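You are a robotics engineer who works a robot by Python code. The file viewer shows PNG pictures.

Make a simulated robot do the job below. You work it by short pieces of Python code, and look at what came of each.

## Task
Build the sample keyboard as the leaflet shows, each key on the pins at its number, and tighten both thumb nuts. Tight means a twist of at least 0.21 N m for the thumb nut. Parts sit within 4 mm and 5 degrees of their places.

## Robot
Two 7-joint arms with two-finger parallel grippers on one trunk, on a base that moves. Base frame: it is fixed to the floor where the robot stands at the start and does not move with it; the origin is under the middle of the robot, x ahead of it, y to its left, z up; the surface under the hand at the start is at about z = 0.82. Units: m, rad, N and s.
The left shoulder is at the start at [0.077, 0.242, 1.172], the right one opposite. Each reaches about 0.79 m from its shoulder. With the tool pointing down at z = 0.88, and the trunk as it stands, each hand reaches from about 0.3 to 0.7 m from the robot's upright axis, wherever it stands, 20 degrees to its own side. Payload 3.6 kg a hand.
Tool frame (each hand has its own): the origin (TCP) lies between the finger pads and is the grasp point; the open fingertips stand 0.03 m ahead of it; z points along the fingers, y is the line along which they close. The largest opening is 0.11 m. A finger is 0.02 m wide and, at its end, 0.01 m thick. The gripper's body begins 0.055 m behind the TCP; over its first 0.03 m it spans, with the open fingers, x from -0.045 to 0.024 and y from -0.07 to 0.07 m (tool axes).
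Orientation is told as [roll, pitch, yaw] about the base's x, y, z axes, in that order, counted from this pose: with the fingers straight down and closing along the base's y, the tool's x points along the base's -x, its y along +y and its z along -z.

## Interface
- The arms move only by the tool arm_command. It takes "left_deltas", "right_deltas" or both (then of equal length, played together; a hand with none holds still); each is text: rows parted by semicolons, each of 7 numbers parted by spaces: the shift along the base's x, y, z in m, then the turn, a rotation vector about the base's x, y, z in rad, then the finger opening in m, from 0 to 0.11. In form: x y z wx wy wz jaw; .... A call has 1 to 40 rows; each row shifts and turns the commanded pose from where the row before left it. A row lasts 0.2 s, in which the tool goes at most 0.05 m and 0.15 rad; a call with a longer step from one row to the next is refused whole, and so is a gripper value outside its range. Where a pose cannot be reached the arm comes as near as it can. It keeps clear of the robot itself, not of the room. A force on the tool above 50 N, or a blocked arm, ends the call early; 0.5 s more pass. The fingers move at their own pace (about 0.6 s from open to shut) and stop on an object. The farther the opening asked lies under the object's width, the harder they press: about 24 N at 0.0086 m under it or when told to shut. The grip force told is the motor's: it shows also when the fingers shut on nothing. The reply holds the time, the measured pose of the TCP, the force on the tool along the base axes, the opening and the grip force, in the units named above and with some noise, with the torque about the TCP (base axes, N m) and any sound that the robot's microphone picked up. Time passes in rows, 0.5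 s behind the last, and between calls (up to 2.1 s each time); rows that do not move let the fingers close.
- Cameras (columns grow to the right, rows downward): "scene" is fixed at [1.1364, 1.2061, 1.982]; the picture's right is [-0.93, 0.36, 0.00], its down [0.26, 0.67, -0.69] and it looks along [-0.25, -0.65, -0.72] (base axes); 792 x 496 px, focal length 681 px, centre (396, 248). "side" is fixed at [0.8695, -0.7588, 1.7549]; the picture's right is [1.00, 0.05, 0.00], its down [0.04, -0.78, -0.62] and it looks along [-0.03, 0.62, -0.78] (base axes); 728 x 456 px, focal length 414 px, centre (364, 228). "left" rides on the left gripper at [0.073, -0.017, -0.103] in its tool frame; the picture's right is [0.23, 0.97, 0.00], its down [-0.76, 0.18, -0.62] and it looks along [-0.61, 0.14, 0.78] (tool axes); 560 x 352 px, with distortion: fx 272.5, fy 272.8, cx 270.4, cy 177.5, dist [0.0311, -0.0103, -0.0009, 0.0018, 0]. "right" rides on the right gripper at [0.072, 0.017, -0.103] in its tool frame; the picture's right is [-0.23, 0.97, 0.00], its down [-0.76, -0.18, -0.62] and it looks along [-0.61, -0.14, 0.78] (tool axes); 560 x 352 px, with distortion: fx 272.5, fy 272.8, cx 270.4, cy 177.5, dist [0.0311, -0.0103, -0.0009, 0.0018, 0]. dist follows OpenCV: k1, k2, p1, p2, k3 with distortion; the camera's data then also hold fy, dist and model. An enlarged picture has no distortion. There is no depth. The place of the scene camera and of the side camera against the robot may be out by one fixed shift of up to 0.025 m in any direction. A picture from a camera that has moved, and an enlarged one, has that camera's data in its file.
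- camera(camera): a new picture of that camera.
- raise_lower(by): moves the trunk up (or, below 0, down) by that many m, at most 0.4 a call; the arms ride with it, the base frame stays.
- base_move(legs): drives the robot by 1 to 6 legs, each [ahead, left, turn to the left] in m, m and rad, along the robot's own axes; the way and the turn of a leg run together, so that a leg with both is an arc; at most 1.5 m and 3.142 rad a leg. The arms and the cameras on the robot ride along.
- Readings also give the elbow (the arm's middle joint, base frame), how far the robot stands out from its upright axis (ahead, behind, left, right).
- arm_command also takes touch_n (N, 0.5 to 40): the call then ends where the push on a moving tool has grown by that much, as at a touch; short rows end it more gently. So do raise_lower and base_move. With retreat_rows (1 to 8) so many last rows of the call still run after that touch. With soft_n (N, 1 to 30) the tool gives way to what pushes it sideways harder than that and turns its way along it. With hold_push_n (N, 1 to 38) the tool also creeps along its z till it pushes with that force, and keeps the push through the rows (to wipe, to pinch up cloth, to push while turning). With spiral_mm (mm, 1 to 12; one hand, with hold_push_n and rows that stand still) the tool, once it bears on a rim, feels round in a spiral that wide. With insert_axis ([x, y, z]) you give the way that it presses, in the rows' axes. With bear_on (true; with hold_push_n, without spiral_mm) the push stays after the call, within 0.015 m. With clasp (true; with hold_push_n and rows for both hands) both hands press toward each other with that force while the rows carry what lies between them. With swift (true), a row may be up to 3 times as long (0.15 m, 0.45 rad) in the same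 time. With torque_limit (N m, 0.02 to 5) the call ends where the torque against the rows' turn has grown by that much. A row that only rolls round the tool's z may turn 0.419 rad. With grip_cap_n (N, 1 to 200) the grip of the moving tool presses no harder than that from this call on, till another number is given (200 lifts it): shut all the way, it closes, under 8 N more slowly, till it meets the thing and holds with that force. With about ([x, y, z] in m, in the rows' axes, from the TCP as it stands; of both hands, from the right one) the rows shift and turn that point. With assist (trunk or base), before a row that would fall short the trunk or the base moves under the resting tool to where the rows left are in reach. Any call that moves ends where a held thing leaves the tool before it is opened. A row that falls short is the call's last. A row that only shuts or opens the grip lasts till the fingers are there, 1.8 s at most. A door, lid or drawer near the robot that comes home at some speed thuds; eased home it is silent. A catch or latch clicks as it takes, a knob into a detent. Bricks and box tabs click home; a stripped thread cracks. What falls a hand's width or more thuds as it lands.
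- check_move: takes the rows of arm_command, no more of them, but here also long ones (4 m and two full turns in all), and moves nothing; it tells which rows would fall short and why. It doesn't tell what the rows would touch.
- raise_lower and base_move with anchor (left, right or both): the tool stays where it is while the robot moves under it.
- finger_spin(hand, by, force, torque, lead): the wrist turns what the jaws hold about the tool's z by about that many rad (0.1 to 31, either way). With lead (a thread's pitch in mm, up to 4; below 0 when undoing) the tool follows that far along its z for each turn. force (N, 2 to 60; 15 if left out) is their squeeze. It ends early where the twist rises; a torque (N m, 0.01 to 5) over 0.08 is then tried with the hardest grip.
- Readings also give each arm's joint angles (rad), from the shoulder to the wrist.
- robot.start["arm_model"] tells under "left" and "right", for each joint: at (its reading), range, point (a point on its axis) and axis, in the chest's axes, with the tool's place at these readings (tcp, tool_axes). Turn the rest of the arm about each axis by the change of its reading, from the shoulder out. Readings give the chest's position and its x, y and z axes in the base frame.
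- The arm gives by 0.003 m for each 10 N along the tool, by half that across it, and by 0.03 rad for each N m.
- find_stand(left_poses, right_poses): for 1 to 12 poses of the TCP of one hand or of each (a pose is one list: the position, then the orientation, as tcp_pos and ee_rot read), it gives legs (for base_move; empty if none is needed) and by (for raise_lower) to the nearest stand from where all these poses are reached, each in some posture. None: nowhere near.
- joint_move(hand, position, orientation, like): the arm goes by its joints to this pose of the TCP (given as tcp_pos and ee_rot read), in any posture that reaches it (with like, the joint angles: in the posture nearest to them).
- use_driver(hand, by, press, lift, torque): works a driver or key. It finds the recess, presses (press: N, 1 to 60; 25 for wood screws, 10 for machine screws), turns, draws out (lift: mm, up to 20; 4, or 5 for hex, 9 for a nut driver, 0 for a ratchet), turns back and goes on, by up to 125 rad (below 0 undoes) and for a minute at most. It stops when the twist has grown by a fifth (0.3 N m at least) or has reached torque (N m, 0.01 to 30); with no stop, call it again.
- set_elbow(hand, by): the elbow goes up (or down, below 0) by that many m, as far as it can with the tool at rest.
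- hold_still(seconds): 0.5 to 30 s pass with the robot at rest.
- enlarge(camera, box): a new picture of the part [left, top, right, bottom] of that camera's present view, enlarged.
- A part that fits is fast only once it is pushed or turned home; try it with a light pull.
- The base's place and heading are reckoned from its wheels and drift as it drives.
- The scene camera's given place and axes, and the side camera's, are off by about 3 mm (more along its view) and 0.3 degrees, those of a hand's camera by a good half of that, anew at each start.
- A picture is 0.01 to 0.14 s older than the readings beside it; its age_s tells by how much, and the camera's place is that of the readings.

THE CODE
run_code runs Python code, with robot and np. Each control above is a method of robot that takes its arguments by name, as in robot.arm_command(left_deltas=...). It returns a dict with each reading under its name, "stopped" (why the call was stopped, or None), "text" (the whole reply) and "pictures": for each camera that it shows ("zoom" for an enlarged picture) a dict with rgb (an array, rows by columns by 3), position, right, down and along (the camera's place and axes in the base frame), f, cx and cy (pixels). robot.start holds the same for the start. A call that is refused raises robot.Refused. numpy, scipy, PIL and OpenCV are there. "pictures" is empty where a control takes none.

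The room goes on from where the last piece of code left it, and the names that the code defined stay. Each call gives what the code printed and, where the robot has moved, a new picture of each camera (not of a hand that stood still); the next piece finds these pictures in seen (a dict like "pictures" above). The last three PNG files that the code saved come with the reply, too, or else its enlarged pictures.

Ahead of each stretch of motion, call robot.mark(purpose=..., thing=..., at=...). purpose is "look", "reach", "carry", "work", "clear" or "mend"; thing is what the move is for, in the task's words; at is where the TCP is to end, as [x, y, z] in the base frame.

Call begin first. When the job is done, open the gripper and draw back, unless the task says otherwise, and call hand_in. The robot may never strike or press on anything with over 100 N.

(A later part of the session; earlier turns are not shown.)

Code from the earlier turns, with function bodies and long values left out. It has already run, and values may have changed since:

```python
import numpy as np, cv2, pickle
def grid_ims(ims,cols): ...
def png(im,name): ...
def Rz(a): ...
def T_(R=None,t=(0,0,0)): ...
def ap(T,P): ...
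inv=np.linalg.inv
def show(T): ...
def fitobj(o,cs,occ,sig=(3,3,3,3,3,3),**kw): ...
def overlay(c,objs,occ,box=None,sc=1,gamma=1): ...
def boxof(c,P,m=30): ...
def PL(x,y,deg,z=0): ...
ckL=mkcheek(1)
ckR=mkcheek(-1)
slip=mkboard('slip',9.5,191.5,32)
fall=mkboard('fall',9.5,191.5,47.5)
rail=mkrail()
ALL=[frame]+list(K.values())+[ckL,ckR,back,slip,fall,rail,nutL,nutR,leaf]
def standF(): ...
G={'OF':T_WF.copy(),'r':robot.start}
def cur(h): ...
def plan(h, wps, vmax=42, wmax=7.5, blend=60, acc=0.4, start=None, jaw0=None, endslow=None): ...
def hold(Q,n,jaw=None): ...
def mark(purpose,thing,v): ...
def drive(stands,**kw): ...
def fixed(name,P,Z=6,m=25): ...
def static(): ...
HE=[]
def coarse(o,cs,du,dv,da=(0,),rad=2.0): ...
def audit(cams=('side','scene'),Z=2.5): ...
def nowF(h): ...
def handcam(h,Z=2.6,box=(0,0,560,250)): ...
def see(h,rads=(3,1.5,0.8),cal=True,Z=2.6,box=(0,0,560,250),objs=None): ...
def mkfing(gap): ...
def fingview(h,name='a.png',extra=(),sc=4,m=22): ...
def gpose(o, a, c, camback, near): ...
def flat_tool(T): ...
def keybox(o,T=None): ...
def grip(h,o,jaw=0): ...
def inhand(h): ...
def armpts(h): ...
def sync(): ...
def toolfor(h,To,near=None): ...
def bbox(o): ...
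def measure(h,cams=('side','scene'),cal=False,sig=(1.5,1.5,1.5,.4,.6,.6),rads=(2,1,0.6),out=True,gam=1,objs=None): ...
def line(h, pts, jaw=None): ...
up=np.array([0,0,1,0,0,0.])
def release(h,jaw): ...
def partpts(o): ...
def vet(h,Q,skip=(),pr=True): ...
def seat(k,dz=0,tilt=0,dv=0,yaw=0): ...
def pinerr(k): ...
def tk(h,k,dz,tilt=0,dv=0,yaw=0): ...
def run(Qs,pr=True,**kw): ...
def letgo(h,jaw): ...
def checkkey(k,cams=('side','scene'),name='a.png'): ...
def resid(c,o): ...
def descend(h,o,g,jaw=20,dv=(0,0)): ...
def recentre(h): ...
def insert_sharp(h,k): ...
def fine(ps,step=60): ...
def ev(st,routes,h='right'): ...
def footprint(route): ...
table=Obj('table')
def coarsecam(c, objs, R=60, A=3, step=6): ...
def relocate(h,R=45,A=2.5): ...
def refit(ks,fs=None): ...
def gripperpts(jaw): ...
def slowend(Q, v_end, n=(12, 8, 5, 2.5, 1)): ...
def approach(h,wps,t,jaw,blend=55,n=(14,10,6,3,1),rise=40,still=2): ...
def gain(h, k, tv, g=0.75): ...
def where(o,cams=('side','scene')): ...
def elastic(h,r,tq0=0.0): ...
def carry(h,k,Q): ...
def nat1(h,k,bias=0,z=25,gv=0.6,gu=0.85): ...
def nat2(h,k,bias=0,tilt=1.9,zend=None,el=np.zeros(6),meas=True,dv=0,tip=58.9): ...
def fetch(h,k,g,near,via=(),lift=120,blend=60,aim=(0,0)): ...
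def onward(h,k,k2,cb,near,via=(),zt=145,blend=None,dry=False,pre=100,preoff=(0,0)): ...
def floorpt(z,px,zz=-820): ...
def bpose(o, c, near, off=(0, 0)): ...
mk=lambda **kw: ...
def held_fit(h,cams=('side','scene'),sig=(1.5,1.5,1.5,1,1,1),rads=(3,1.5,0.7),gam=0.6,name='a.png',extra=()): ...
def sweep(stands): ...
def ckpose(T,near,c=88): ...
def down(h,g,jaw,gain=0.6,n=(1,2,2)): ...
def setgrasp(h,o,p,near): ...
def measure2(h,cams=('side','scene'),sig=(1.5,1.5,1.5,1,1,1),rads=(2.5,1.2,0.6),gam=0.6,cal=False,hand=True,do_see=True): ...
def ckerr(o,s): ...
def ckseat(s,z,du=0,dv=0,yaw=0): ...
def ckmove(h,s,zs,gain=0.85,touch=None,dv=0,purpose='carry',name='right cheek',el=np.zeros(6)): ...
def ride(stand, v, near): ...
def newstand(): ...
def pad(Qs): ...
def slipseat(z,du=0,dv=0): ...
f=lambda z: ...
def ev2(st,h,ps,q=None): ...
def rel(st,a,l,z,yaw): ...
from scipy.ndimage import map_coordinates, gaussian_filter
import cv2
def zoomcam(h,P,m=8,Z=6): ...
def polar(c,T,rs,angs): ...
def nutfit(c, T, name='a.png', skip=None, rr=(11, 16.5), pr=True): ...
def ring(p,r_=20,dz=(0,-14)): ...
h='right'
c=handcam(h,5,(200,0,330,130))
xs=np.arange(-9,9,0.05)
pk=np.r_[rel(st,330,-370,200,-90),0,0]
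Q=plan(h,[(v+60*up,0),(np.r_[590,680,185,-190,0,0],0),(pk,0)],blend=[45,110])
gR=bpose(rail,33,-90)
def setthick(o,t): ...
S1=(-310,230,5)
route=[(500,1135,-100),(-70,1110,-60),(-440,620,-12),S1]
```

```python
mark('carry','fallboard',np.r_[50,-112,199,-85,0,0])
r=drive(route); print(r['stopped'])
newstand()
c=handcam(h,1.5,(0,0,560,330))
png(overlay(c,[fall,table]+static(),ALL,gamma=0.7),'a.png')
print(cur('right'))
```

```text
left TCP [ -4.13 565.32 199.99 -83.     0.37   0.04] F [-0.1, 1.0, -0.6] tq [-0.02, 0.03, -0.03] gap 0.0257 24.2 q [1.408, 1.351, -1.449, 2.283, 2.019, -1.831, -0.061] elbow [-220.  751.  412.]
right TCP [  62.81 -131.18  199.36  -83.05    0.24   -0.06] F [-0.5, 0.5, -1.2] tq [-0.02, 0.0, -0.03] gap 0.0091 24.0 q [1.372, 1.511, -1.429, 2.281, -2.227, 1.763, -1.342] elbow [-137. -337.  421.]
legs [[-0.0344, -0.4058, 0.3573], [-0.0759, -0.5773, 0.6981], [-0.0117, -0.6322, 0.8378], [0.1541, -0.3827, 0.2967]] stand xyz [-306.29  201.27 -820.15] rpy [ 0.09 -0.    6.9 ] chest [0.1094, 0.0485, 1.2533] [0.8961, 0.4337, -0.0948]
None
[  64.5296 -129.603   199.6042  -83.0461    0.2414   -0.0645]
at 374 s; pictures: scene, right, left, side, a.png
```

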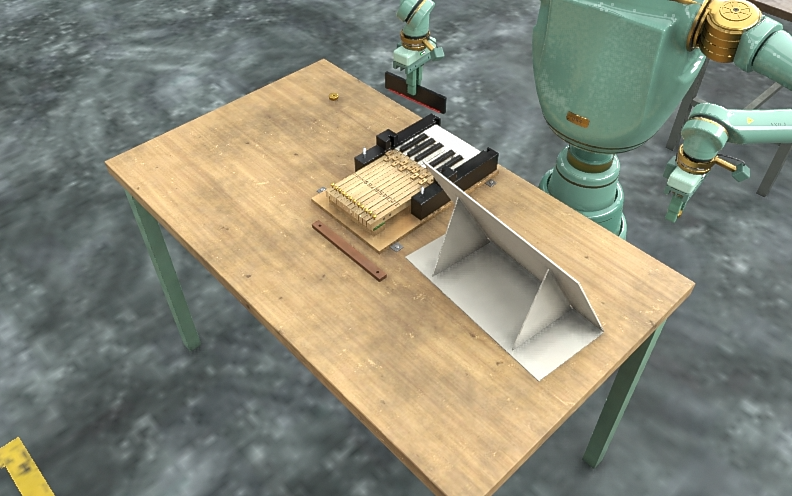

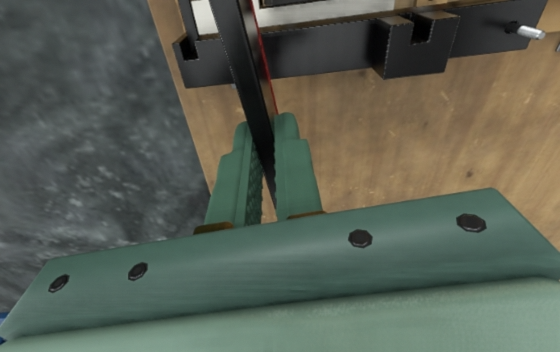

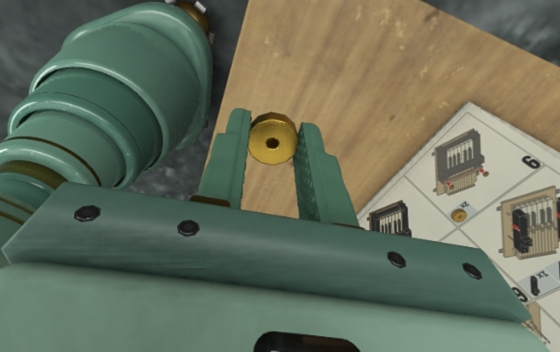

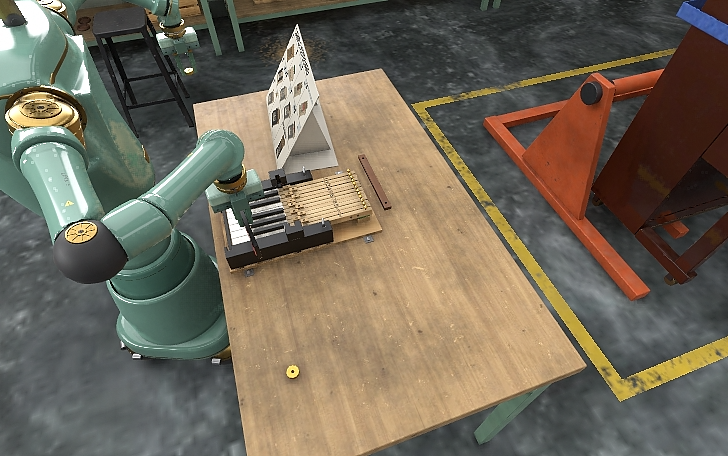

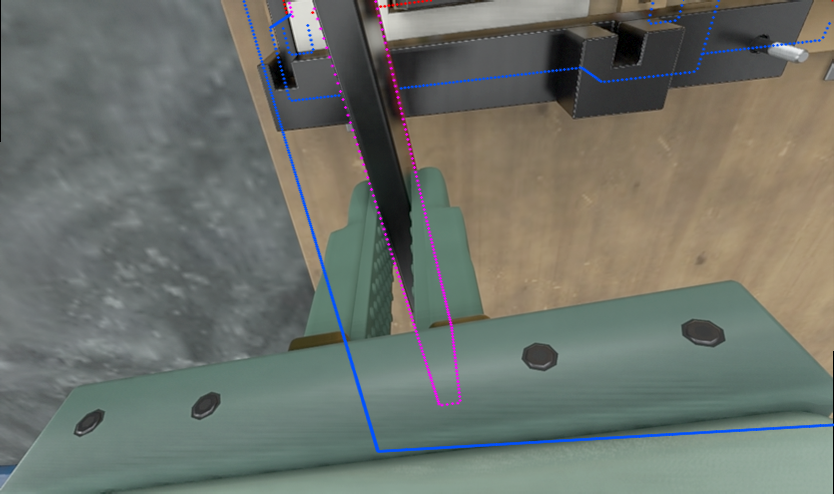

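```python
print([o.name for o in static()])
c=relocate(h,35,3)
c=handcam(h,1.5,(0,0,560,330))
png(overlay(c,[fall,table]+static(),ALL,gamma=0.7),'b.png')
print(cur('right'))
fs=where(fall)
png(grid_ims([overlay(q,[fall],ALL,boxof(q,bbox(fall),50),1.5,0.6) for q in fs],2),'a.png')
```

```text
['frame', 'k1', 'k2', 'k3', 'k4', 'k5', 'k6', 'k7', 'k8', 'k9', 'k10', 'k11', 'k12', 'ckL', 'ckR', 'back', 'slip', 'rail']
coarse [13.  28.   0.8] 3463 median 1095 next [(3413, [28.0, 28.0, -0.4])]
[  76.9973 -102.2611  199.6042  -82.6164    0.2419   -0.0626]
fall [(110, 131, 1.18), (143, 219, 0.58)]
at 374 s; pictures: b.png, a.png
```

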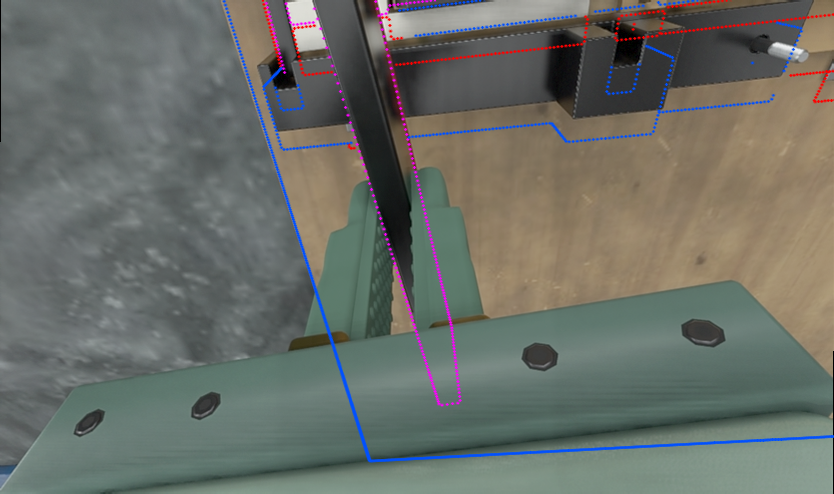

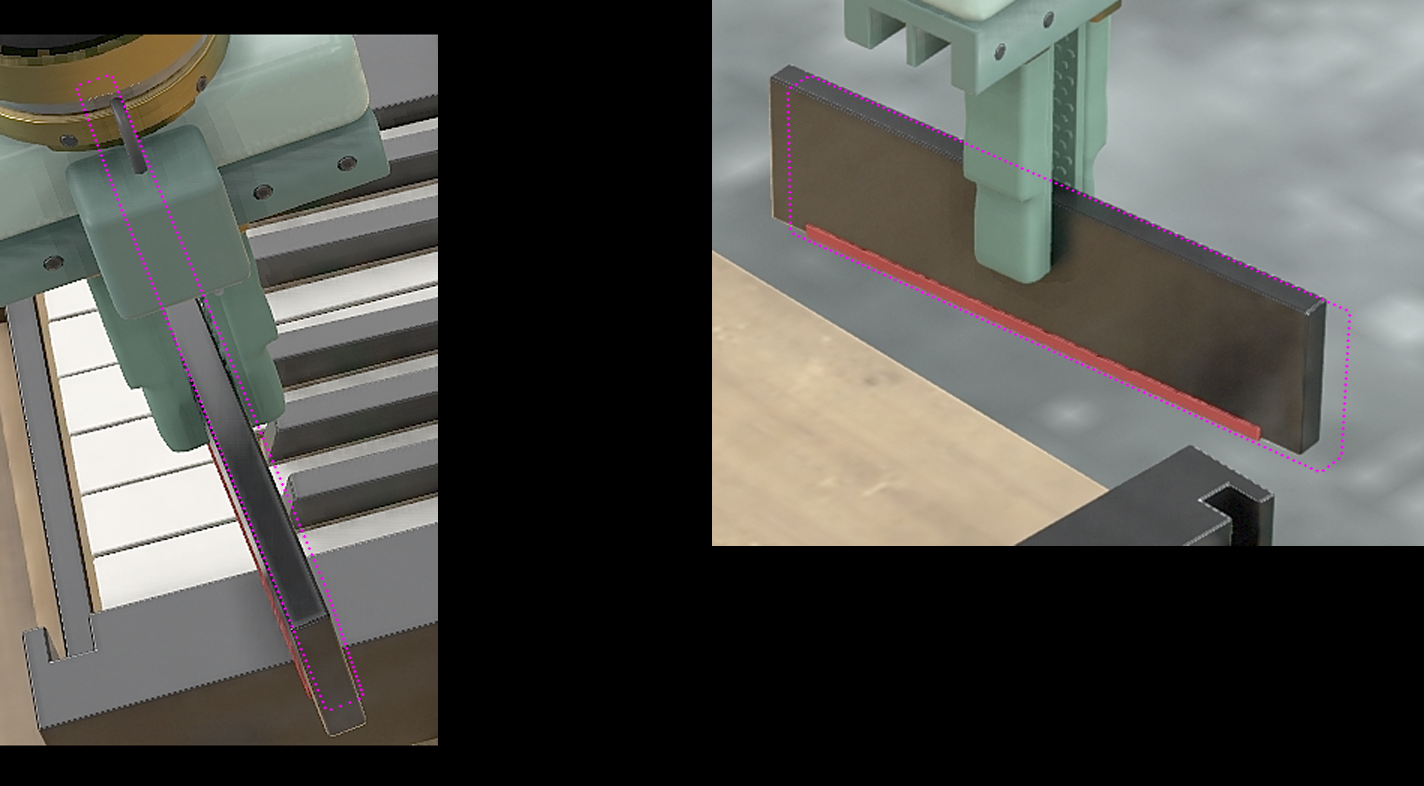

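```python
T0=fall.T.copy()
fall.T=T_(None,[-0.5,-9.5,0])@fall.T
fitobj(fall,fs,ALL,(5,5,1,0.3,0.3,2),rads=(4,2,1,0.6),verbose=False)
M=fall.T@inv(T0); a=np.arctan2(M[1,0],M[0,0]); p0=T0[:3,3]; p1=fall.T[:3,3].copy(); p1[2]=p0[2]
M=T_(None,p1)@T_(Rz(a),[0,0,0])@T_(None,-p0); print(show(T0),show(fall.T))
G['OF']=G['OF']@inv(M); sync()
c=see(h,cal=False); sync()
png(overlay(c,[fall,table]+static(),ALL,gamma=0.7),'b.png')
print(cur('right'),show(fall.T),show(standF()))
png(grid_ims([overlay(q,[fall],ALL,boxof(q,bbox(fall),50),1.5,0.6) for q in fs],2),'a.png')
```

```text
xyz [  77.37 -102.81  144.62] rpy [ 0.44 -0.35  7.17] xyz [  77.7  -110.44  144.79] rpy [ 0.66 -0.46  6.67]
right shift [-0.5   0.6   0.29  0.01  0.    0.06] sd [0.1  0.1  0.24 0.12 0.11 0.07] [('frame', '27/48', 0.16), ('k10', '1/7', 0.27), ('k11', '1/28', 0.54), ('k12', '110/167', 0.07), ('ckR', '57/253', 0.35), ('slip', '12/14', 0.13)]
right seen at [  76.81 -109.3   199.9   -83.08    0.24   -0.06] reported [  77.33 -109.89  199.6   -83.12    0.24   -0.06]
[  76.8131 -109.2956  199.9001  -83.0807    0.2445   -0.0623] xyz [  77.18 -109.85  144.91] rpy [ 0.44 -0.35  6.71] xyz [-293.09  221.43 -820.15] rpy [ 0.09 -0.    6.83]
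at 374 s; pictures: b.png, a.png
```

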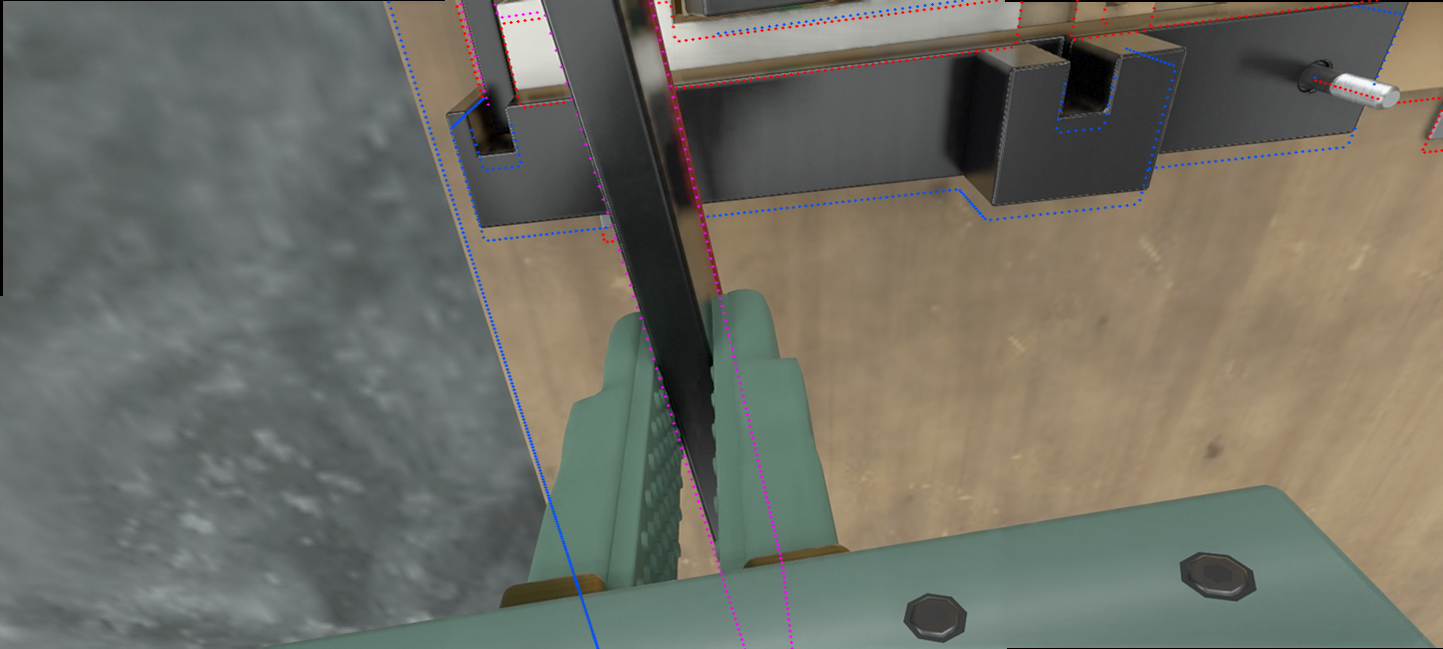

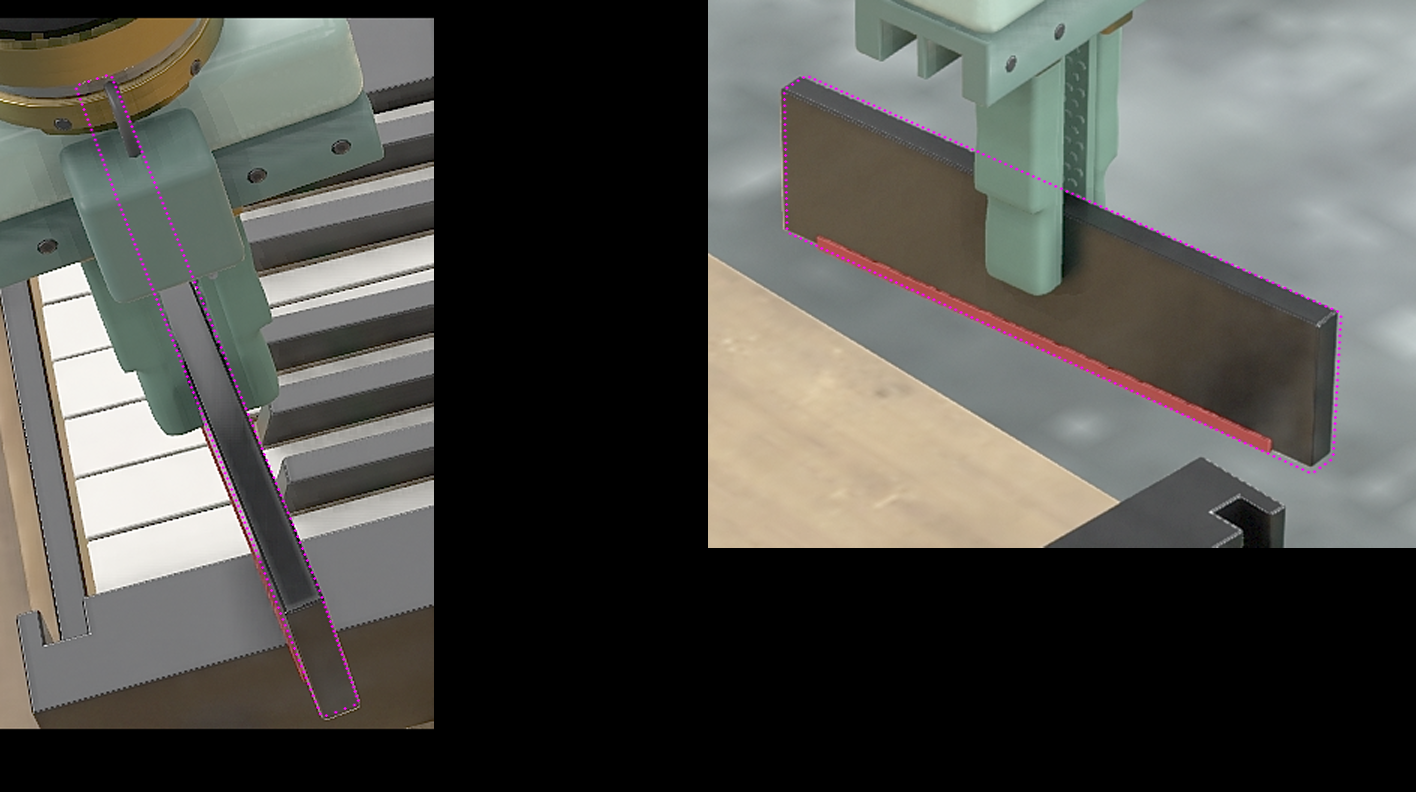

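```python
print(len(HE)); HE.pop(); G['D'][h]=np.eye(4)
G['OF']=G['OF']@inv(T_(None,[0,-3.5,0])); sync()
c=see(h,rads=(2,1.2,0.7),cal=False); sync()
png(overlay(c,[fall,table]+static(),ALL,gamma=0.7),'b.png')
print(cur('right'),show(fall.T),show(standF()))
png(grid_ims([overlay(q,[fall],ALL,boxof(q,bbox(fall),50),1.5,0.6) for q in fs],2),'a.png')
```

```text
35
right shift [-0.5  -0.14  0.2  -0.01  0.01  0.1 ] sd [0.09 0.08 0.22 0.11 0.11 0.05] [('frame', '27/39', 0.21), ('k11', '10/10', 0.05), ('k12', '61/112', 0.26), ('ckR', '208/242', 0.08), ('slip', '12/12', 0.13)]
right seen at [  76.8  -113.51  199.8   -83.06    0.24   -0.06] reported [  77.33 -113.39  199.6   -83.12    0.24   -0.06]
[  76.7961 -113.5149  199.7989  -83.0558    0.2378   -0.0608] xyz [  77.16 -114.07  144.81] rpy [ 0.44 -0.35  6.74] xyz [-293.09  217.93 -820.15] rpy [ 0.09 -0.    6.83]
at 374 s; pictures: b.png, a.png
```

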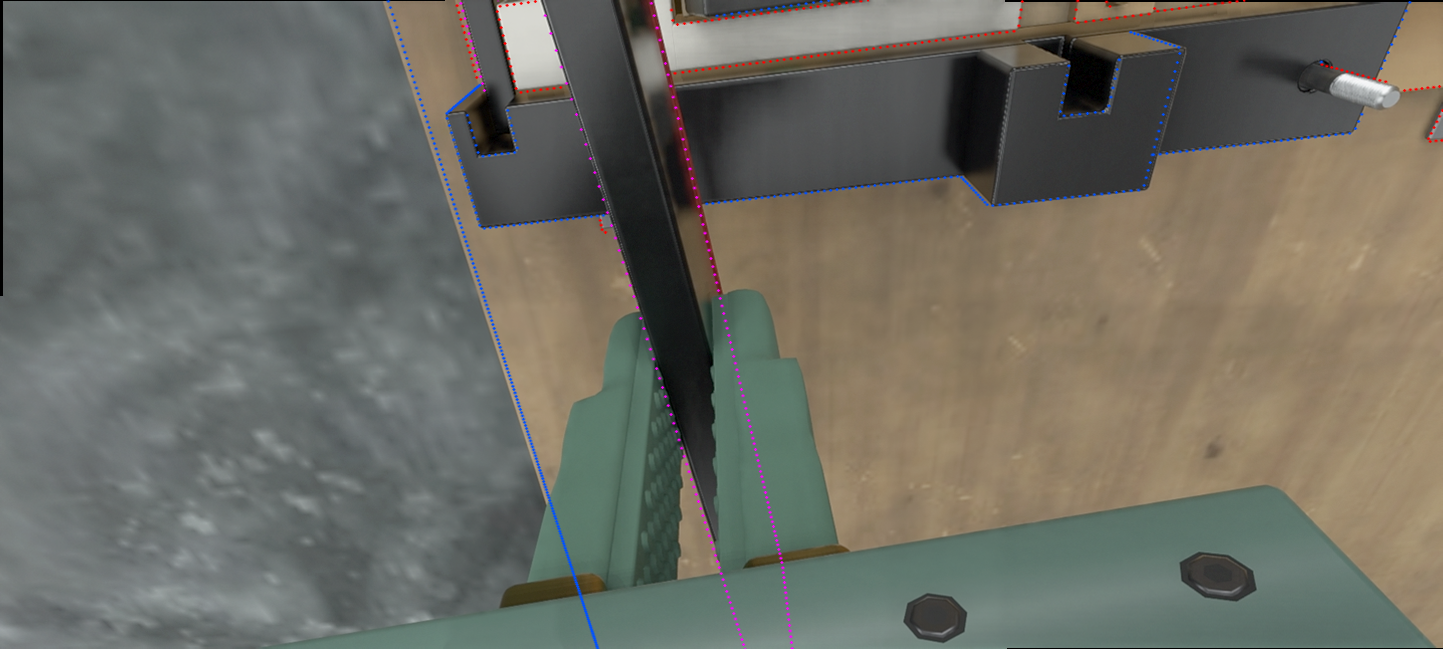

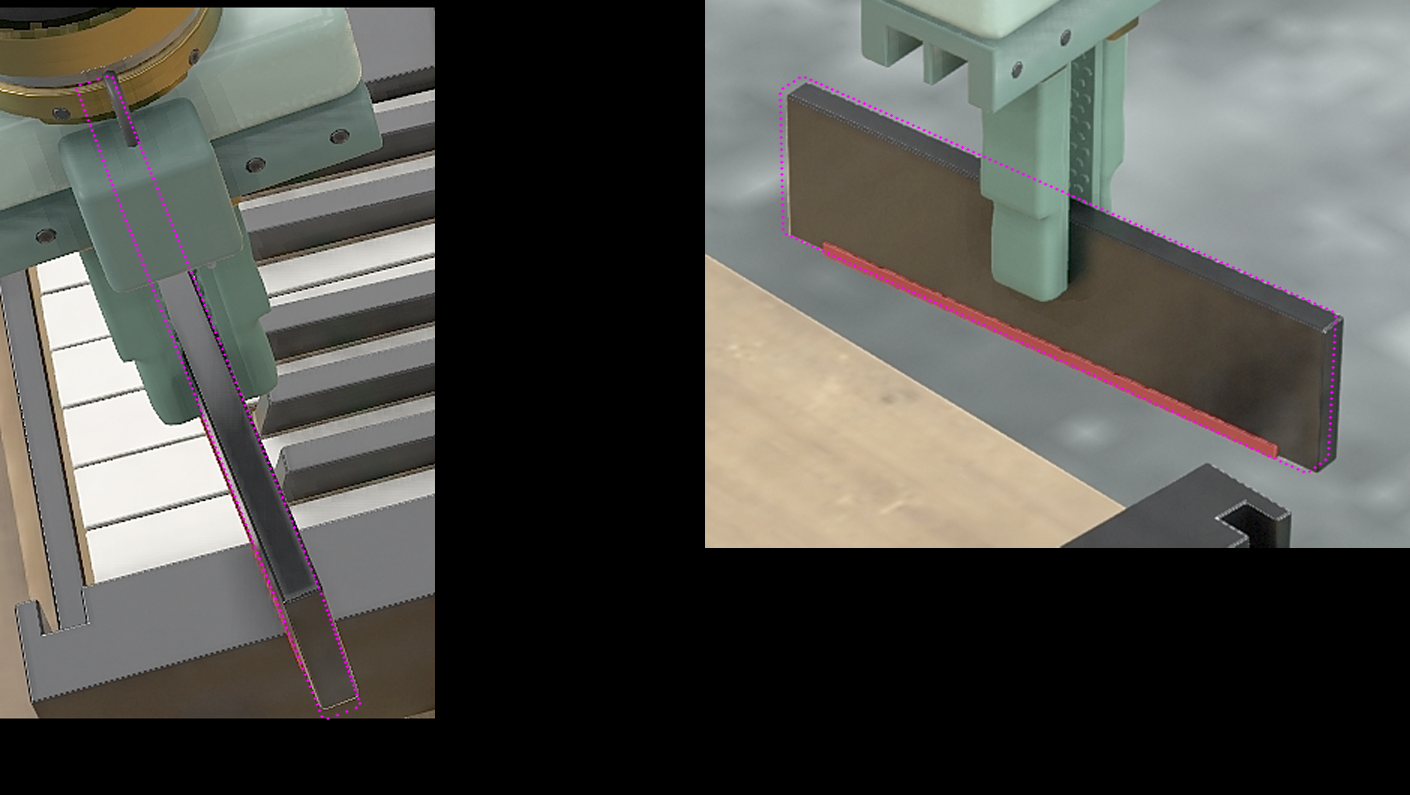

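```python
fingview(h,'c.png',extra=[fall],sc=2,m=40)
P=ap(nowF(h),[[x,y,z] for x in (-110,110) for y in (-90,90) for z in (-200,40)])
qs=[fixed(n,P,4) for n in ('side','scene')]
ims=[]
for q in qs:
    im=q.img.copy()
    for p in q.proj(ap(nowF(h),[[72,17,-103],[0,0,0],[0,0,-55]])): cv2.circle(im,tuple(int(x) for x in p),5,(255,0,0),-1)
    ims.append(im)
png(grid_ims(ims,2),'d.png')
```

```text
at 374 s; pictures: c.png, d.png
```

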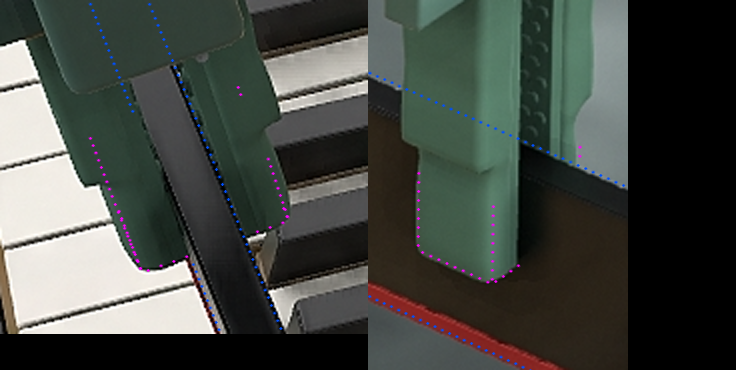

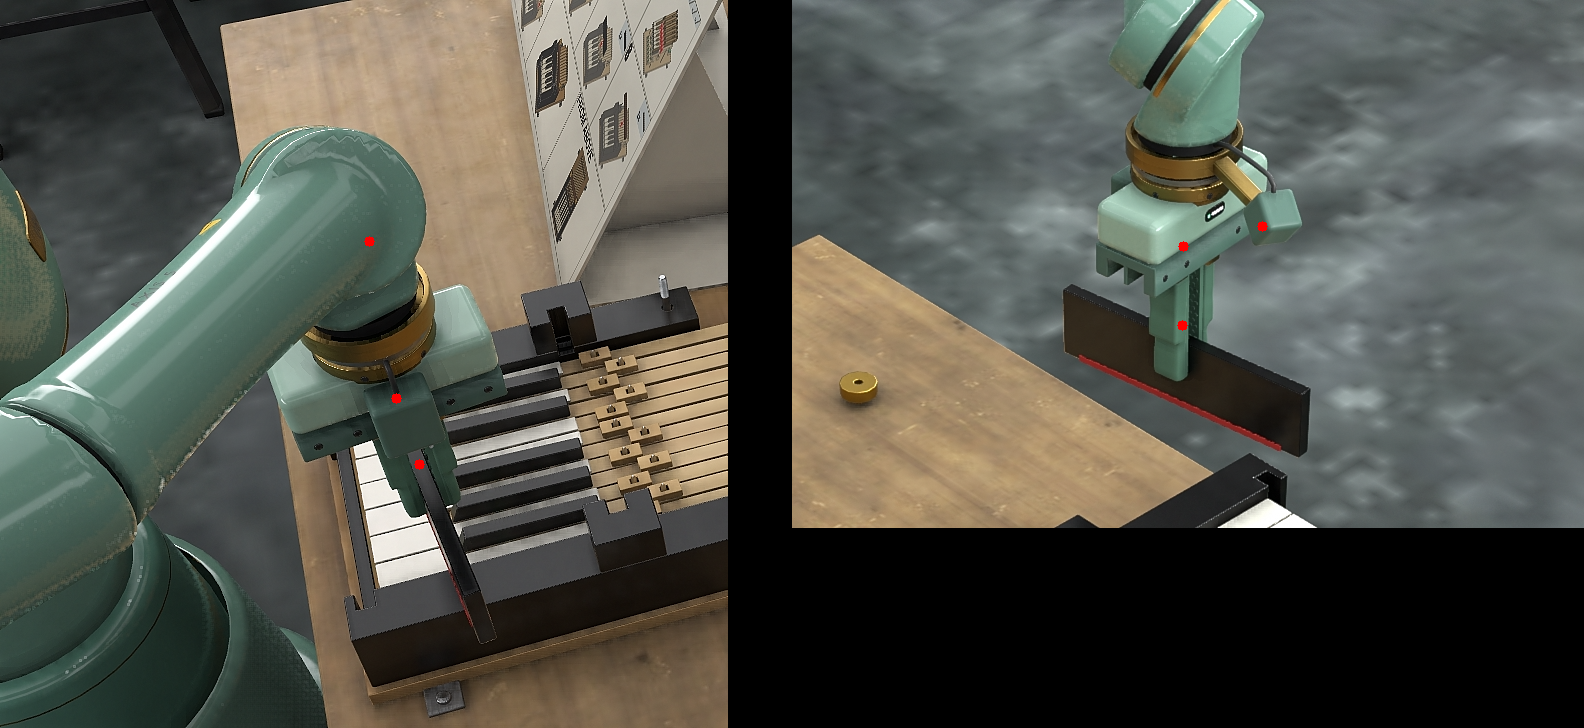

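```python
G['inhand'][h]=G['inhand'][h]@T_(None,[0,3,0]); sync()
fs=held_fit(h,sig=(0.3,3,1.5,1,0.1,0.5))
print(show(G['inhand'][h]))
# slot geometry from the cheek models
for o in (ckL,ckR):
    print(o.name,show(o.T)); 
    for a,b in o.boxes: print(np.round(np.sort(ap(o.T,[a,b]),0).T.ravel(),1))
```

```text
[('side', 'fall', '119/131', 0.34), ('scene', 'fall', '193/218', 0.05)] sd [0.13 0.18 0.14 0.21 0.1  0.16]
fall by hand xyz [  76.81 -111.09  144.83] rpy [ 0.44 -0.35  6.74] | fitted xyz [  77.44 -110.63  144.57] rpy [ 0.74 -0.36  6.71]
xyz [ 2.57  0.9  55.24] rpy [-179.49    0.27   90.23]
ckL xyz [261.27 102.01  12.09] rpy [ 0.03 -0.01  0.09]
[  3.8 279.7  83.9 119.7  12.   65.7]
[160.8 203.7  84.1 119.6  65.7  93.8]
ckR xyz [ 261.1  -102.21   12.17] rpy [ 0.06 -0.02 -0.08]
[   3.6  279.6 -119.5  -84.6   12.    65.8]
[ 160.5  203.6 -119.8  -84.5   65.7   93.9]
at 374 s; pictures: a.png
```

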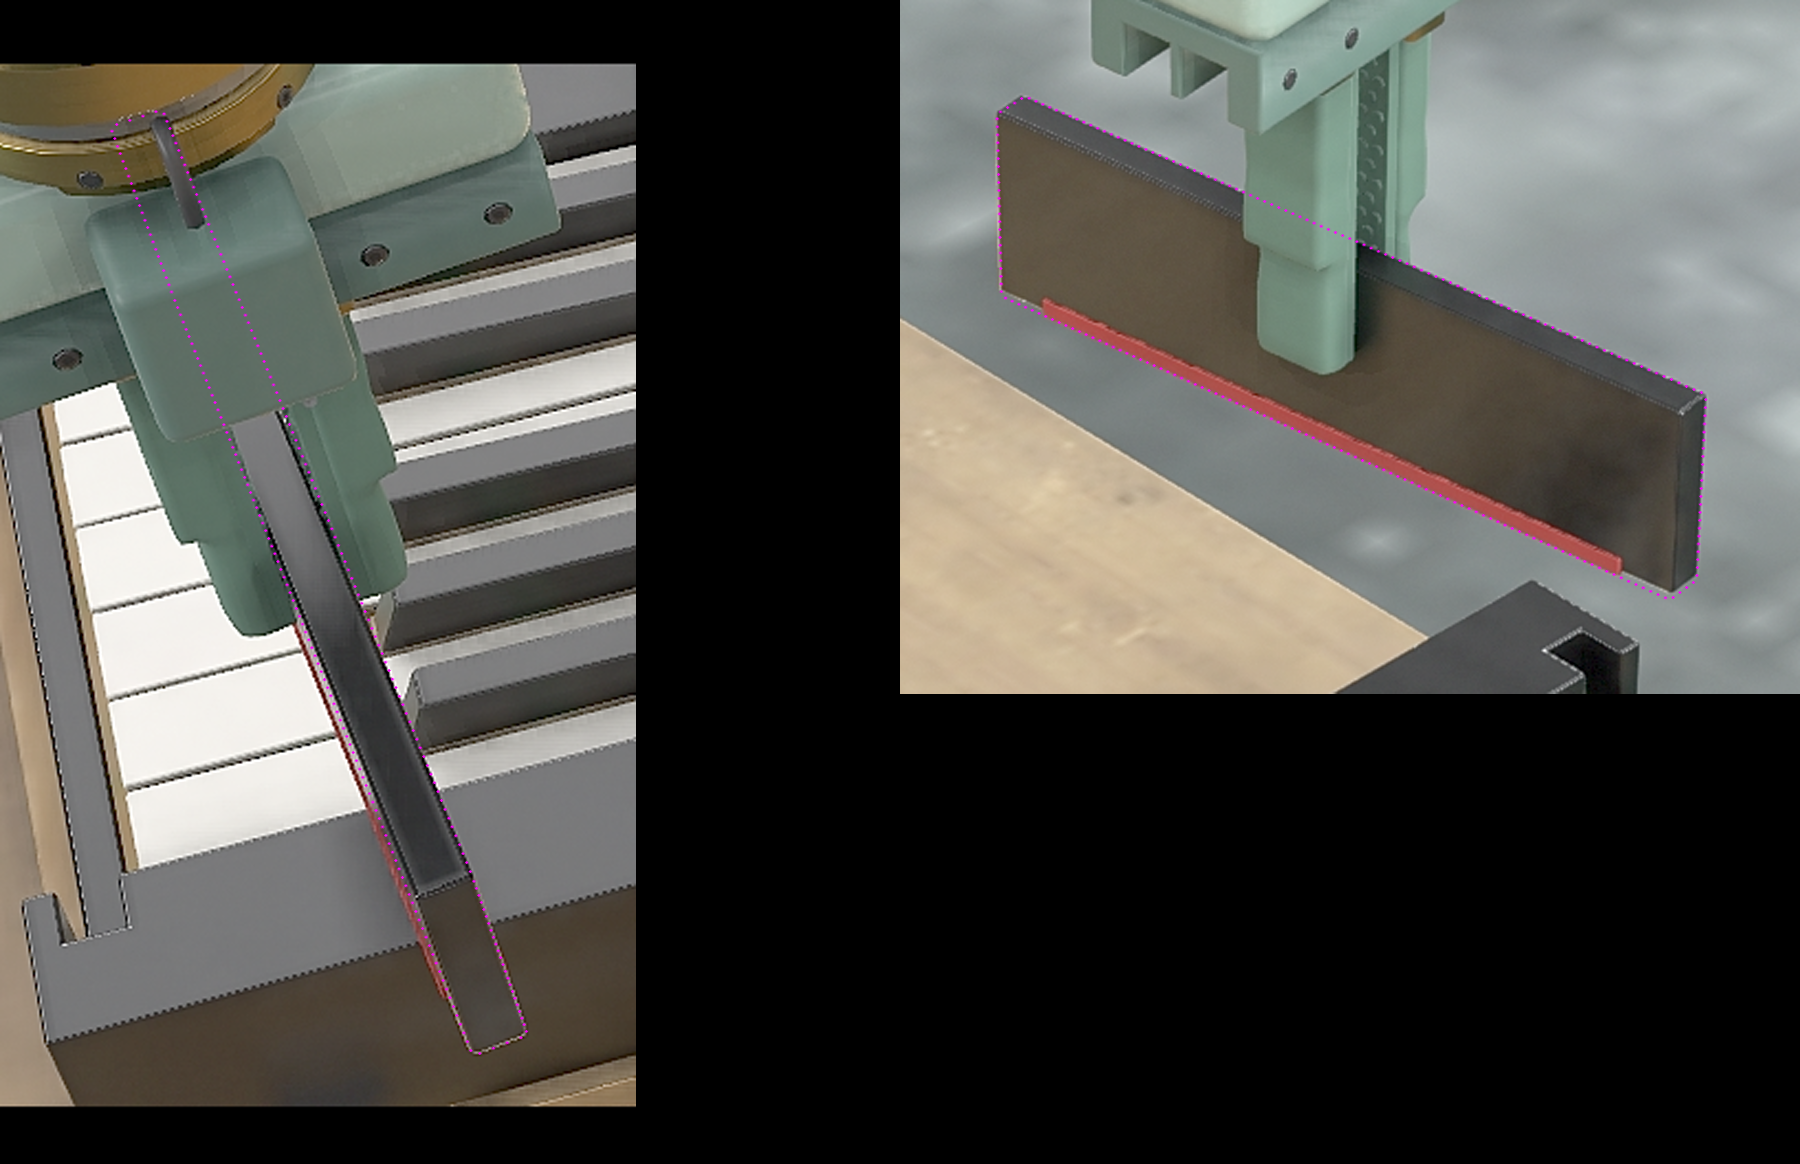

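```python
G['inhand'][h][1,3]=0.4; sync()
def fallseat(z): return toolfor(h,PL(182.1,-0.15,0,z),-90)
t=fallseat(99.5); print(t)
Q=plan(h,[(t+22*up,0),(t+3*up,0)],blend=30,endslow=0.6)
Q=hold(slowend(Q,t,(2,1)),2)
vet(h,Q)
mark('carry','fallboard',fallseat(62))
r=run({h:Q})
c,fs=measure2(h,sig=(0.4,1.5,1,0.7,0.2,0.4))
```

```text
[181.9731  -2.2284 154.7652 -89.7671  -0.5108   0.2724]
arm-leaf 312 302 278 238 197 158 149 148 148 148 148
grip-obj 101ckR 96ckR 83ckR 69ckR 73ckR 71k7 58k7 56k7 55k7 55k7 55k7
part-leaf 270 260 234 193 153 115 108 108 107 107 107
part-obj 75k11 73k11 69k11 46ckR 33ckR 22ckR 9ckR 7ckR 6ckR 6ckR 6ckR
part-chest 221 224 233 250 269 290 294 294 294 294 294
every row is in reach j7 [-1.35 -1.11] j4 [1.88 2.28]
TEXT: ["right joints allow a turn about the tool's z of: [4.363, -2.094]"]
right rows 10 read-cmd [-0.48  0.43 -0.93  0.19  0.2   0.04] F [0.07, 0.09, -0.53] tq [0.01, 0.02, -0.01] gap 0.0091 q [1.346, 0.963, -1.443, 1.88, -2.354, 1.817, -1.114] elbow [  12. -232.  368.]
right shift [-0.37  0.43 -0.58 -0.02  0.04  0.2 ] sd [0.04 0.05 0.07 0.07 0.05 0.02] [('frame', '99/102', 0.06), ('k1', '46/49', 0.11), ('k2', '37/37', 0.2), ('k3', '113/164', 0.14), ('k4', '134/155', 0.13), ('k5', '246/246', 0.09), ('k6', '328/328', 0.07), ('k7', '239/239', 0.11), ('k8', '263/263', 0.07), ('k9', '204/204', 0.07), ('k10', '258/258', 0.05), ('k11', '211/211', 0.08), ('k12', '251/251', 0.12), ('ckR', '153/167', 0.25), ('slip', '3/3', 0.3)]
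right seen at [181.59  -1.76 154.18 -89.46  -0.32   0.33] reported [182.15  -1.78 153.65 -89.63  -0.31   0.3 ]
[('side', 'fall', '78/117', 0.12), ('scene', 'fall', '131/204', 0.13), ('right', 'fall', '57/64', 0.18)] sd [0.09 0.2  0.18 0.25 0.17 0.11]
fall by hand xyz [181.65   0.5   98.92] rpy [0.19 0.06 0.31] | fitted xyz [182.     0.55  98.55] rpy [0.22 0.03 0.26]
at 376 s; pictures: scene, right, side, b.png, a.png
```

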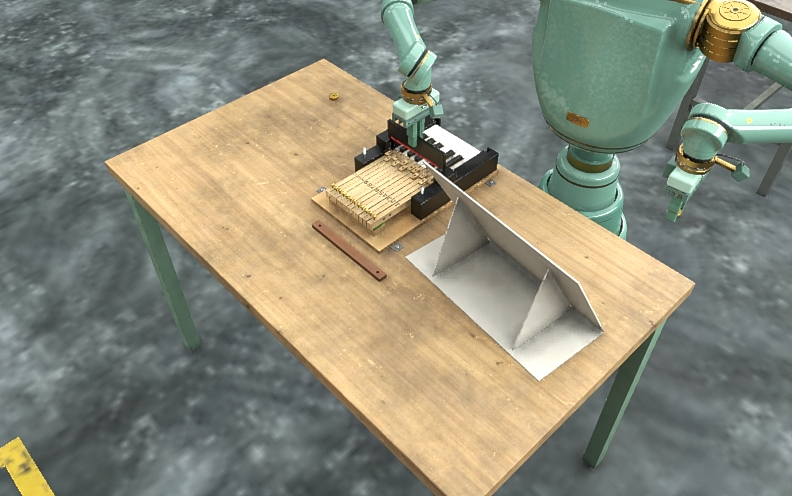

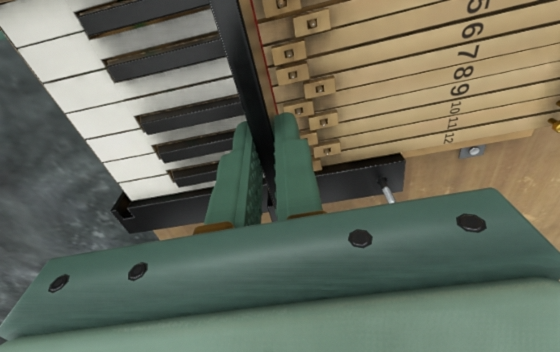

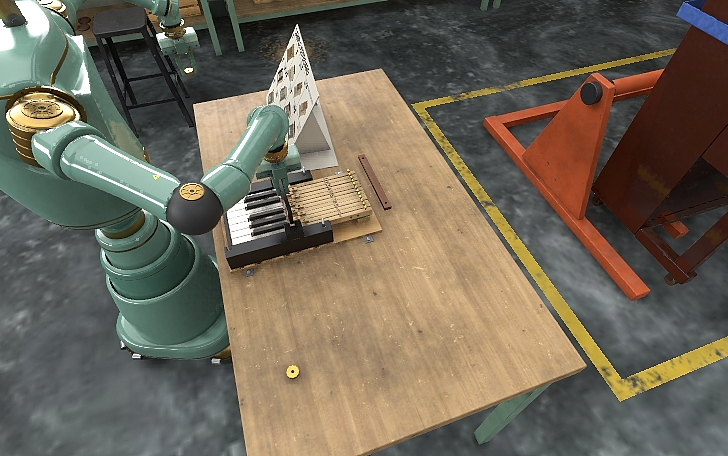

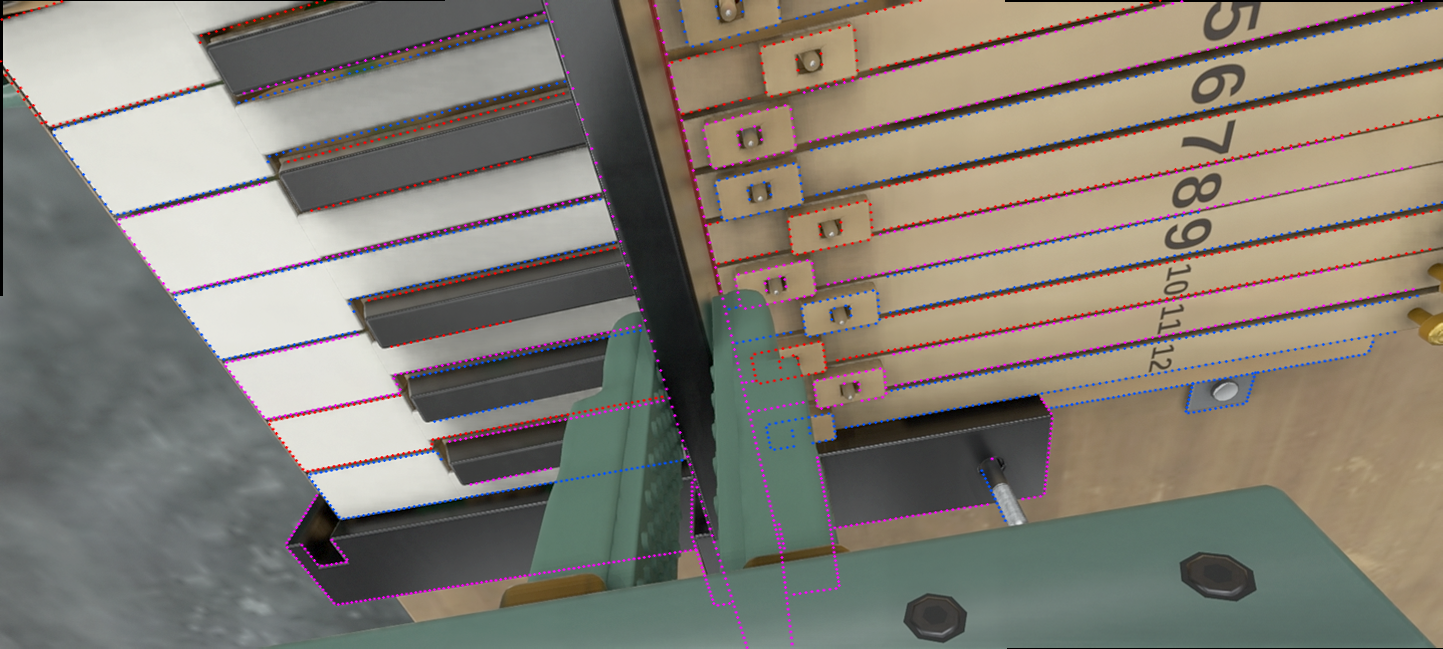

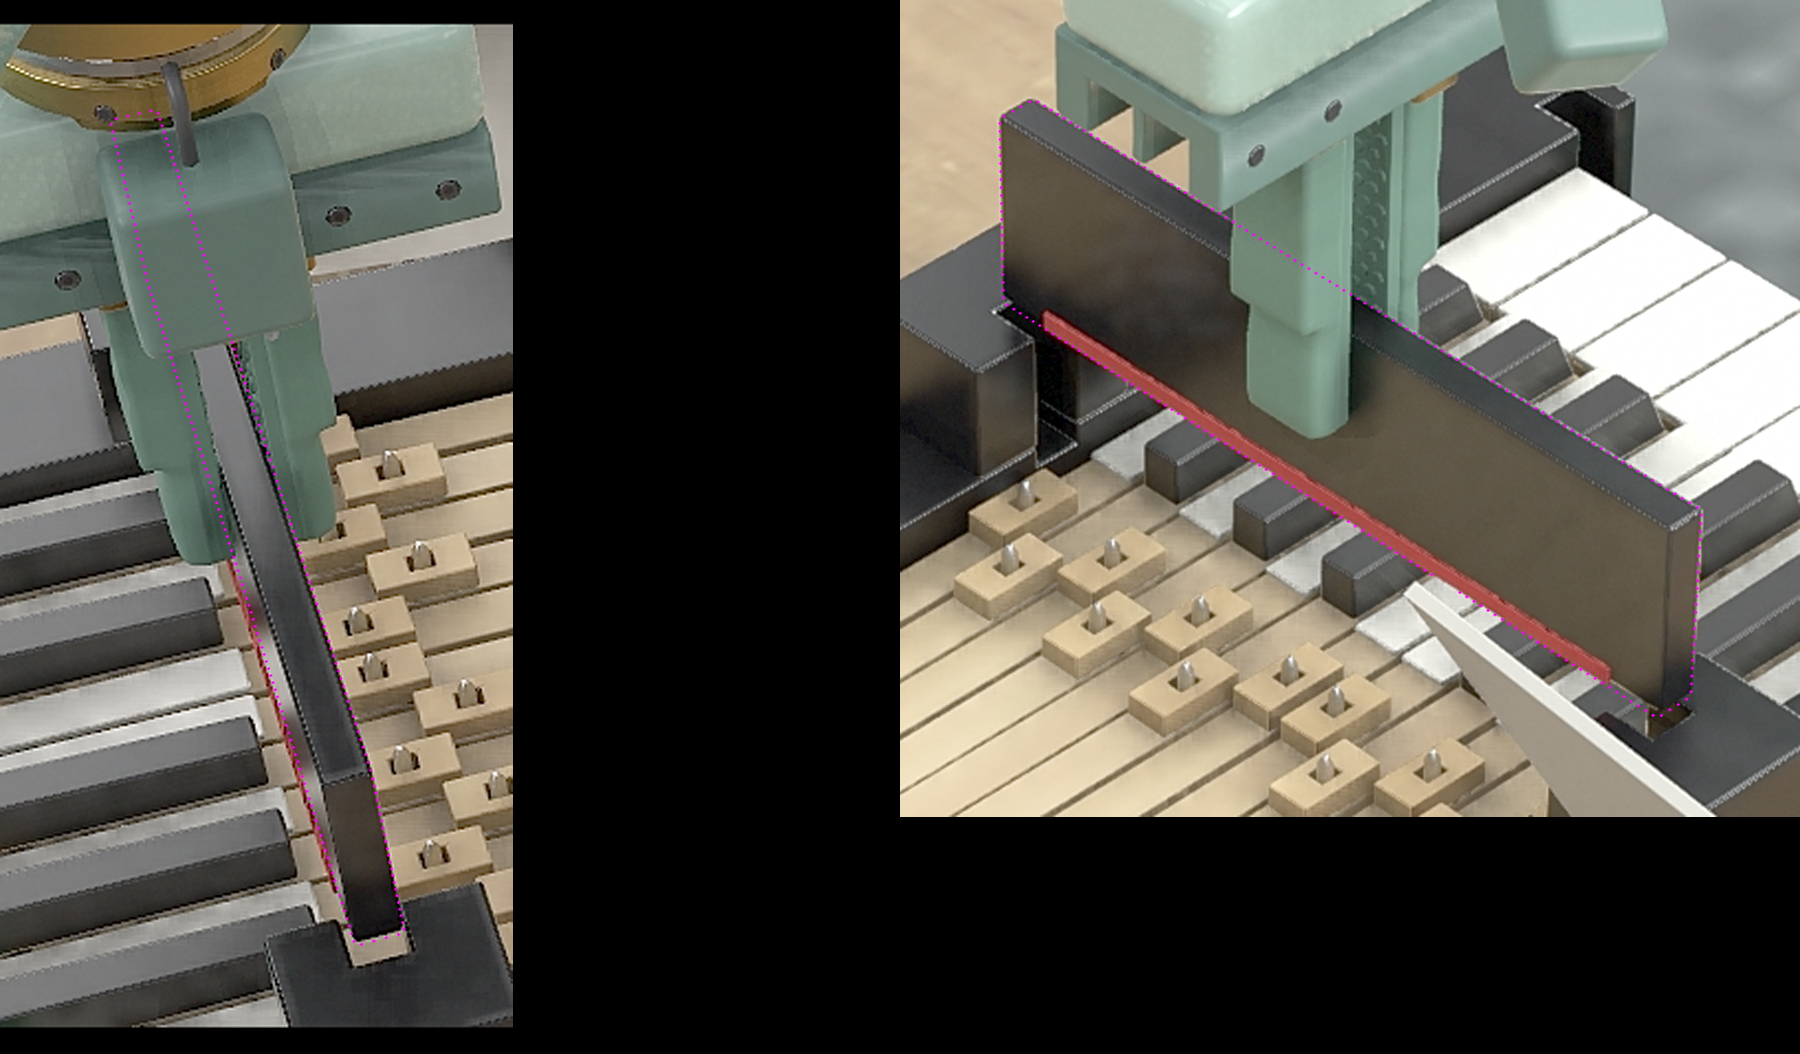

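```python
v=cur(h)
def tgt(z):
    g=fallseat(z); e=(v-g)*0.4; e[2]=0; return g+e
Q=line(h,[(tgt(95),1),(tgt(90),1),(tgt(68),5),(tgt(59),4)],0)
r=run({h:Q},touch_n=3.5); print(r['stopped'])
c,fs=measure2(h,sig=(0.4,1.5,1.5,0.7,0.2,0.4))
```

```text
STOPPED: stopped in row 11 (right hand): the force on the tool changed by as much as was asked; the commanded pose now lies on the row's line, as far along as the tool got
TEXT: ["right joints allow a turn about the tool's z of: [4.363, -2.094]", "stopped in row 11 (right hand): the force on the tool changed by as much as was asked; the commanded pose now lies on the row's line, as far along as the tool got"]
right rows 11 read-cmd [ 0.59  0.86  3.28 -0.24 -0.01 -0.14] F [0.9, 0.1, 0.0] tq [0.03, -0.01, 0.01] gap 0.0091 q [1.269, 0.944, -1.457, 1.836, -2.384, 1.73, -1.08] elbow [   9. -229.  351.]
stopped in row 11 (right hand): the force on the tool changed by as much as was asked; the commanded pose now lies on the row's line, as far along as the tool got
right shift [-0.29 -1.82 -1.19 -0.09 -0.06  0.03] sd [0.05 0.06 0.08 0.09 0.05 0.03] [('frame', '22/23', 0.35), ('k1', '32/33', 0.36), ('k2', '41/41', 0.21), ('k3', '131/158', 0.35), ('k4', '160/163', 0.15), ('k5', '237/237', 0.09), ('k6', '307/307', 0.09), ('k7', '206/206', 0.11), ('k8', '230/230', 0.07), ('k9', '177/177', 0.07), ('k10', '230/230', 0.07), ('k11', '192/192', 0.09), ('k12', '234/234', 0.08), ('ckR', '36/40', 0.36)]
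right seen at [181.88  -2.94 116.71 -89.83  -0.51   0.14] reported [182.79  -1.2  117.38 -90.03  -0.45   0.15]
[('side', 'fall', '31/81', 0.05), ('scene', 'fall', '94/107', 0.15), ('right', 'fall', '50/62', 0.19)] sd [0.12 0.39 0.23 0.32 0.19 0.18]
fall by hand xyz [182.48  -0.81  61.08] rpy [ 0.03 -0.16 -0.11] | fitted xyz [182.44  -0.85  60.8 ] rpy [ 0.07 -0.17 -0.09]
at 379 s; pictures: scene, right, side, b.png, a.png
```

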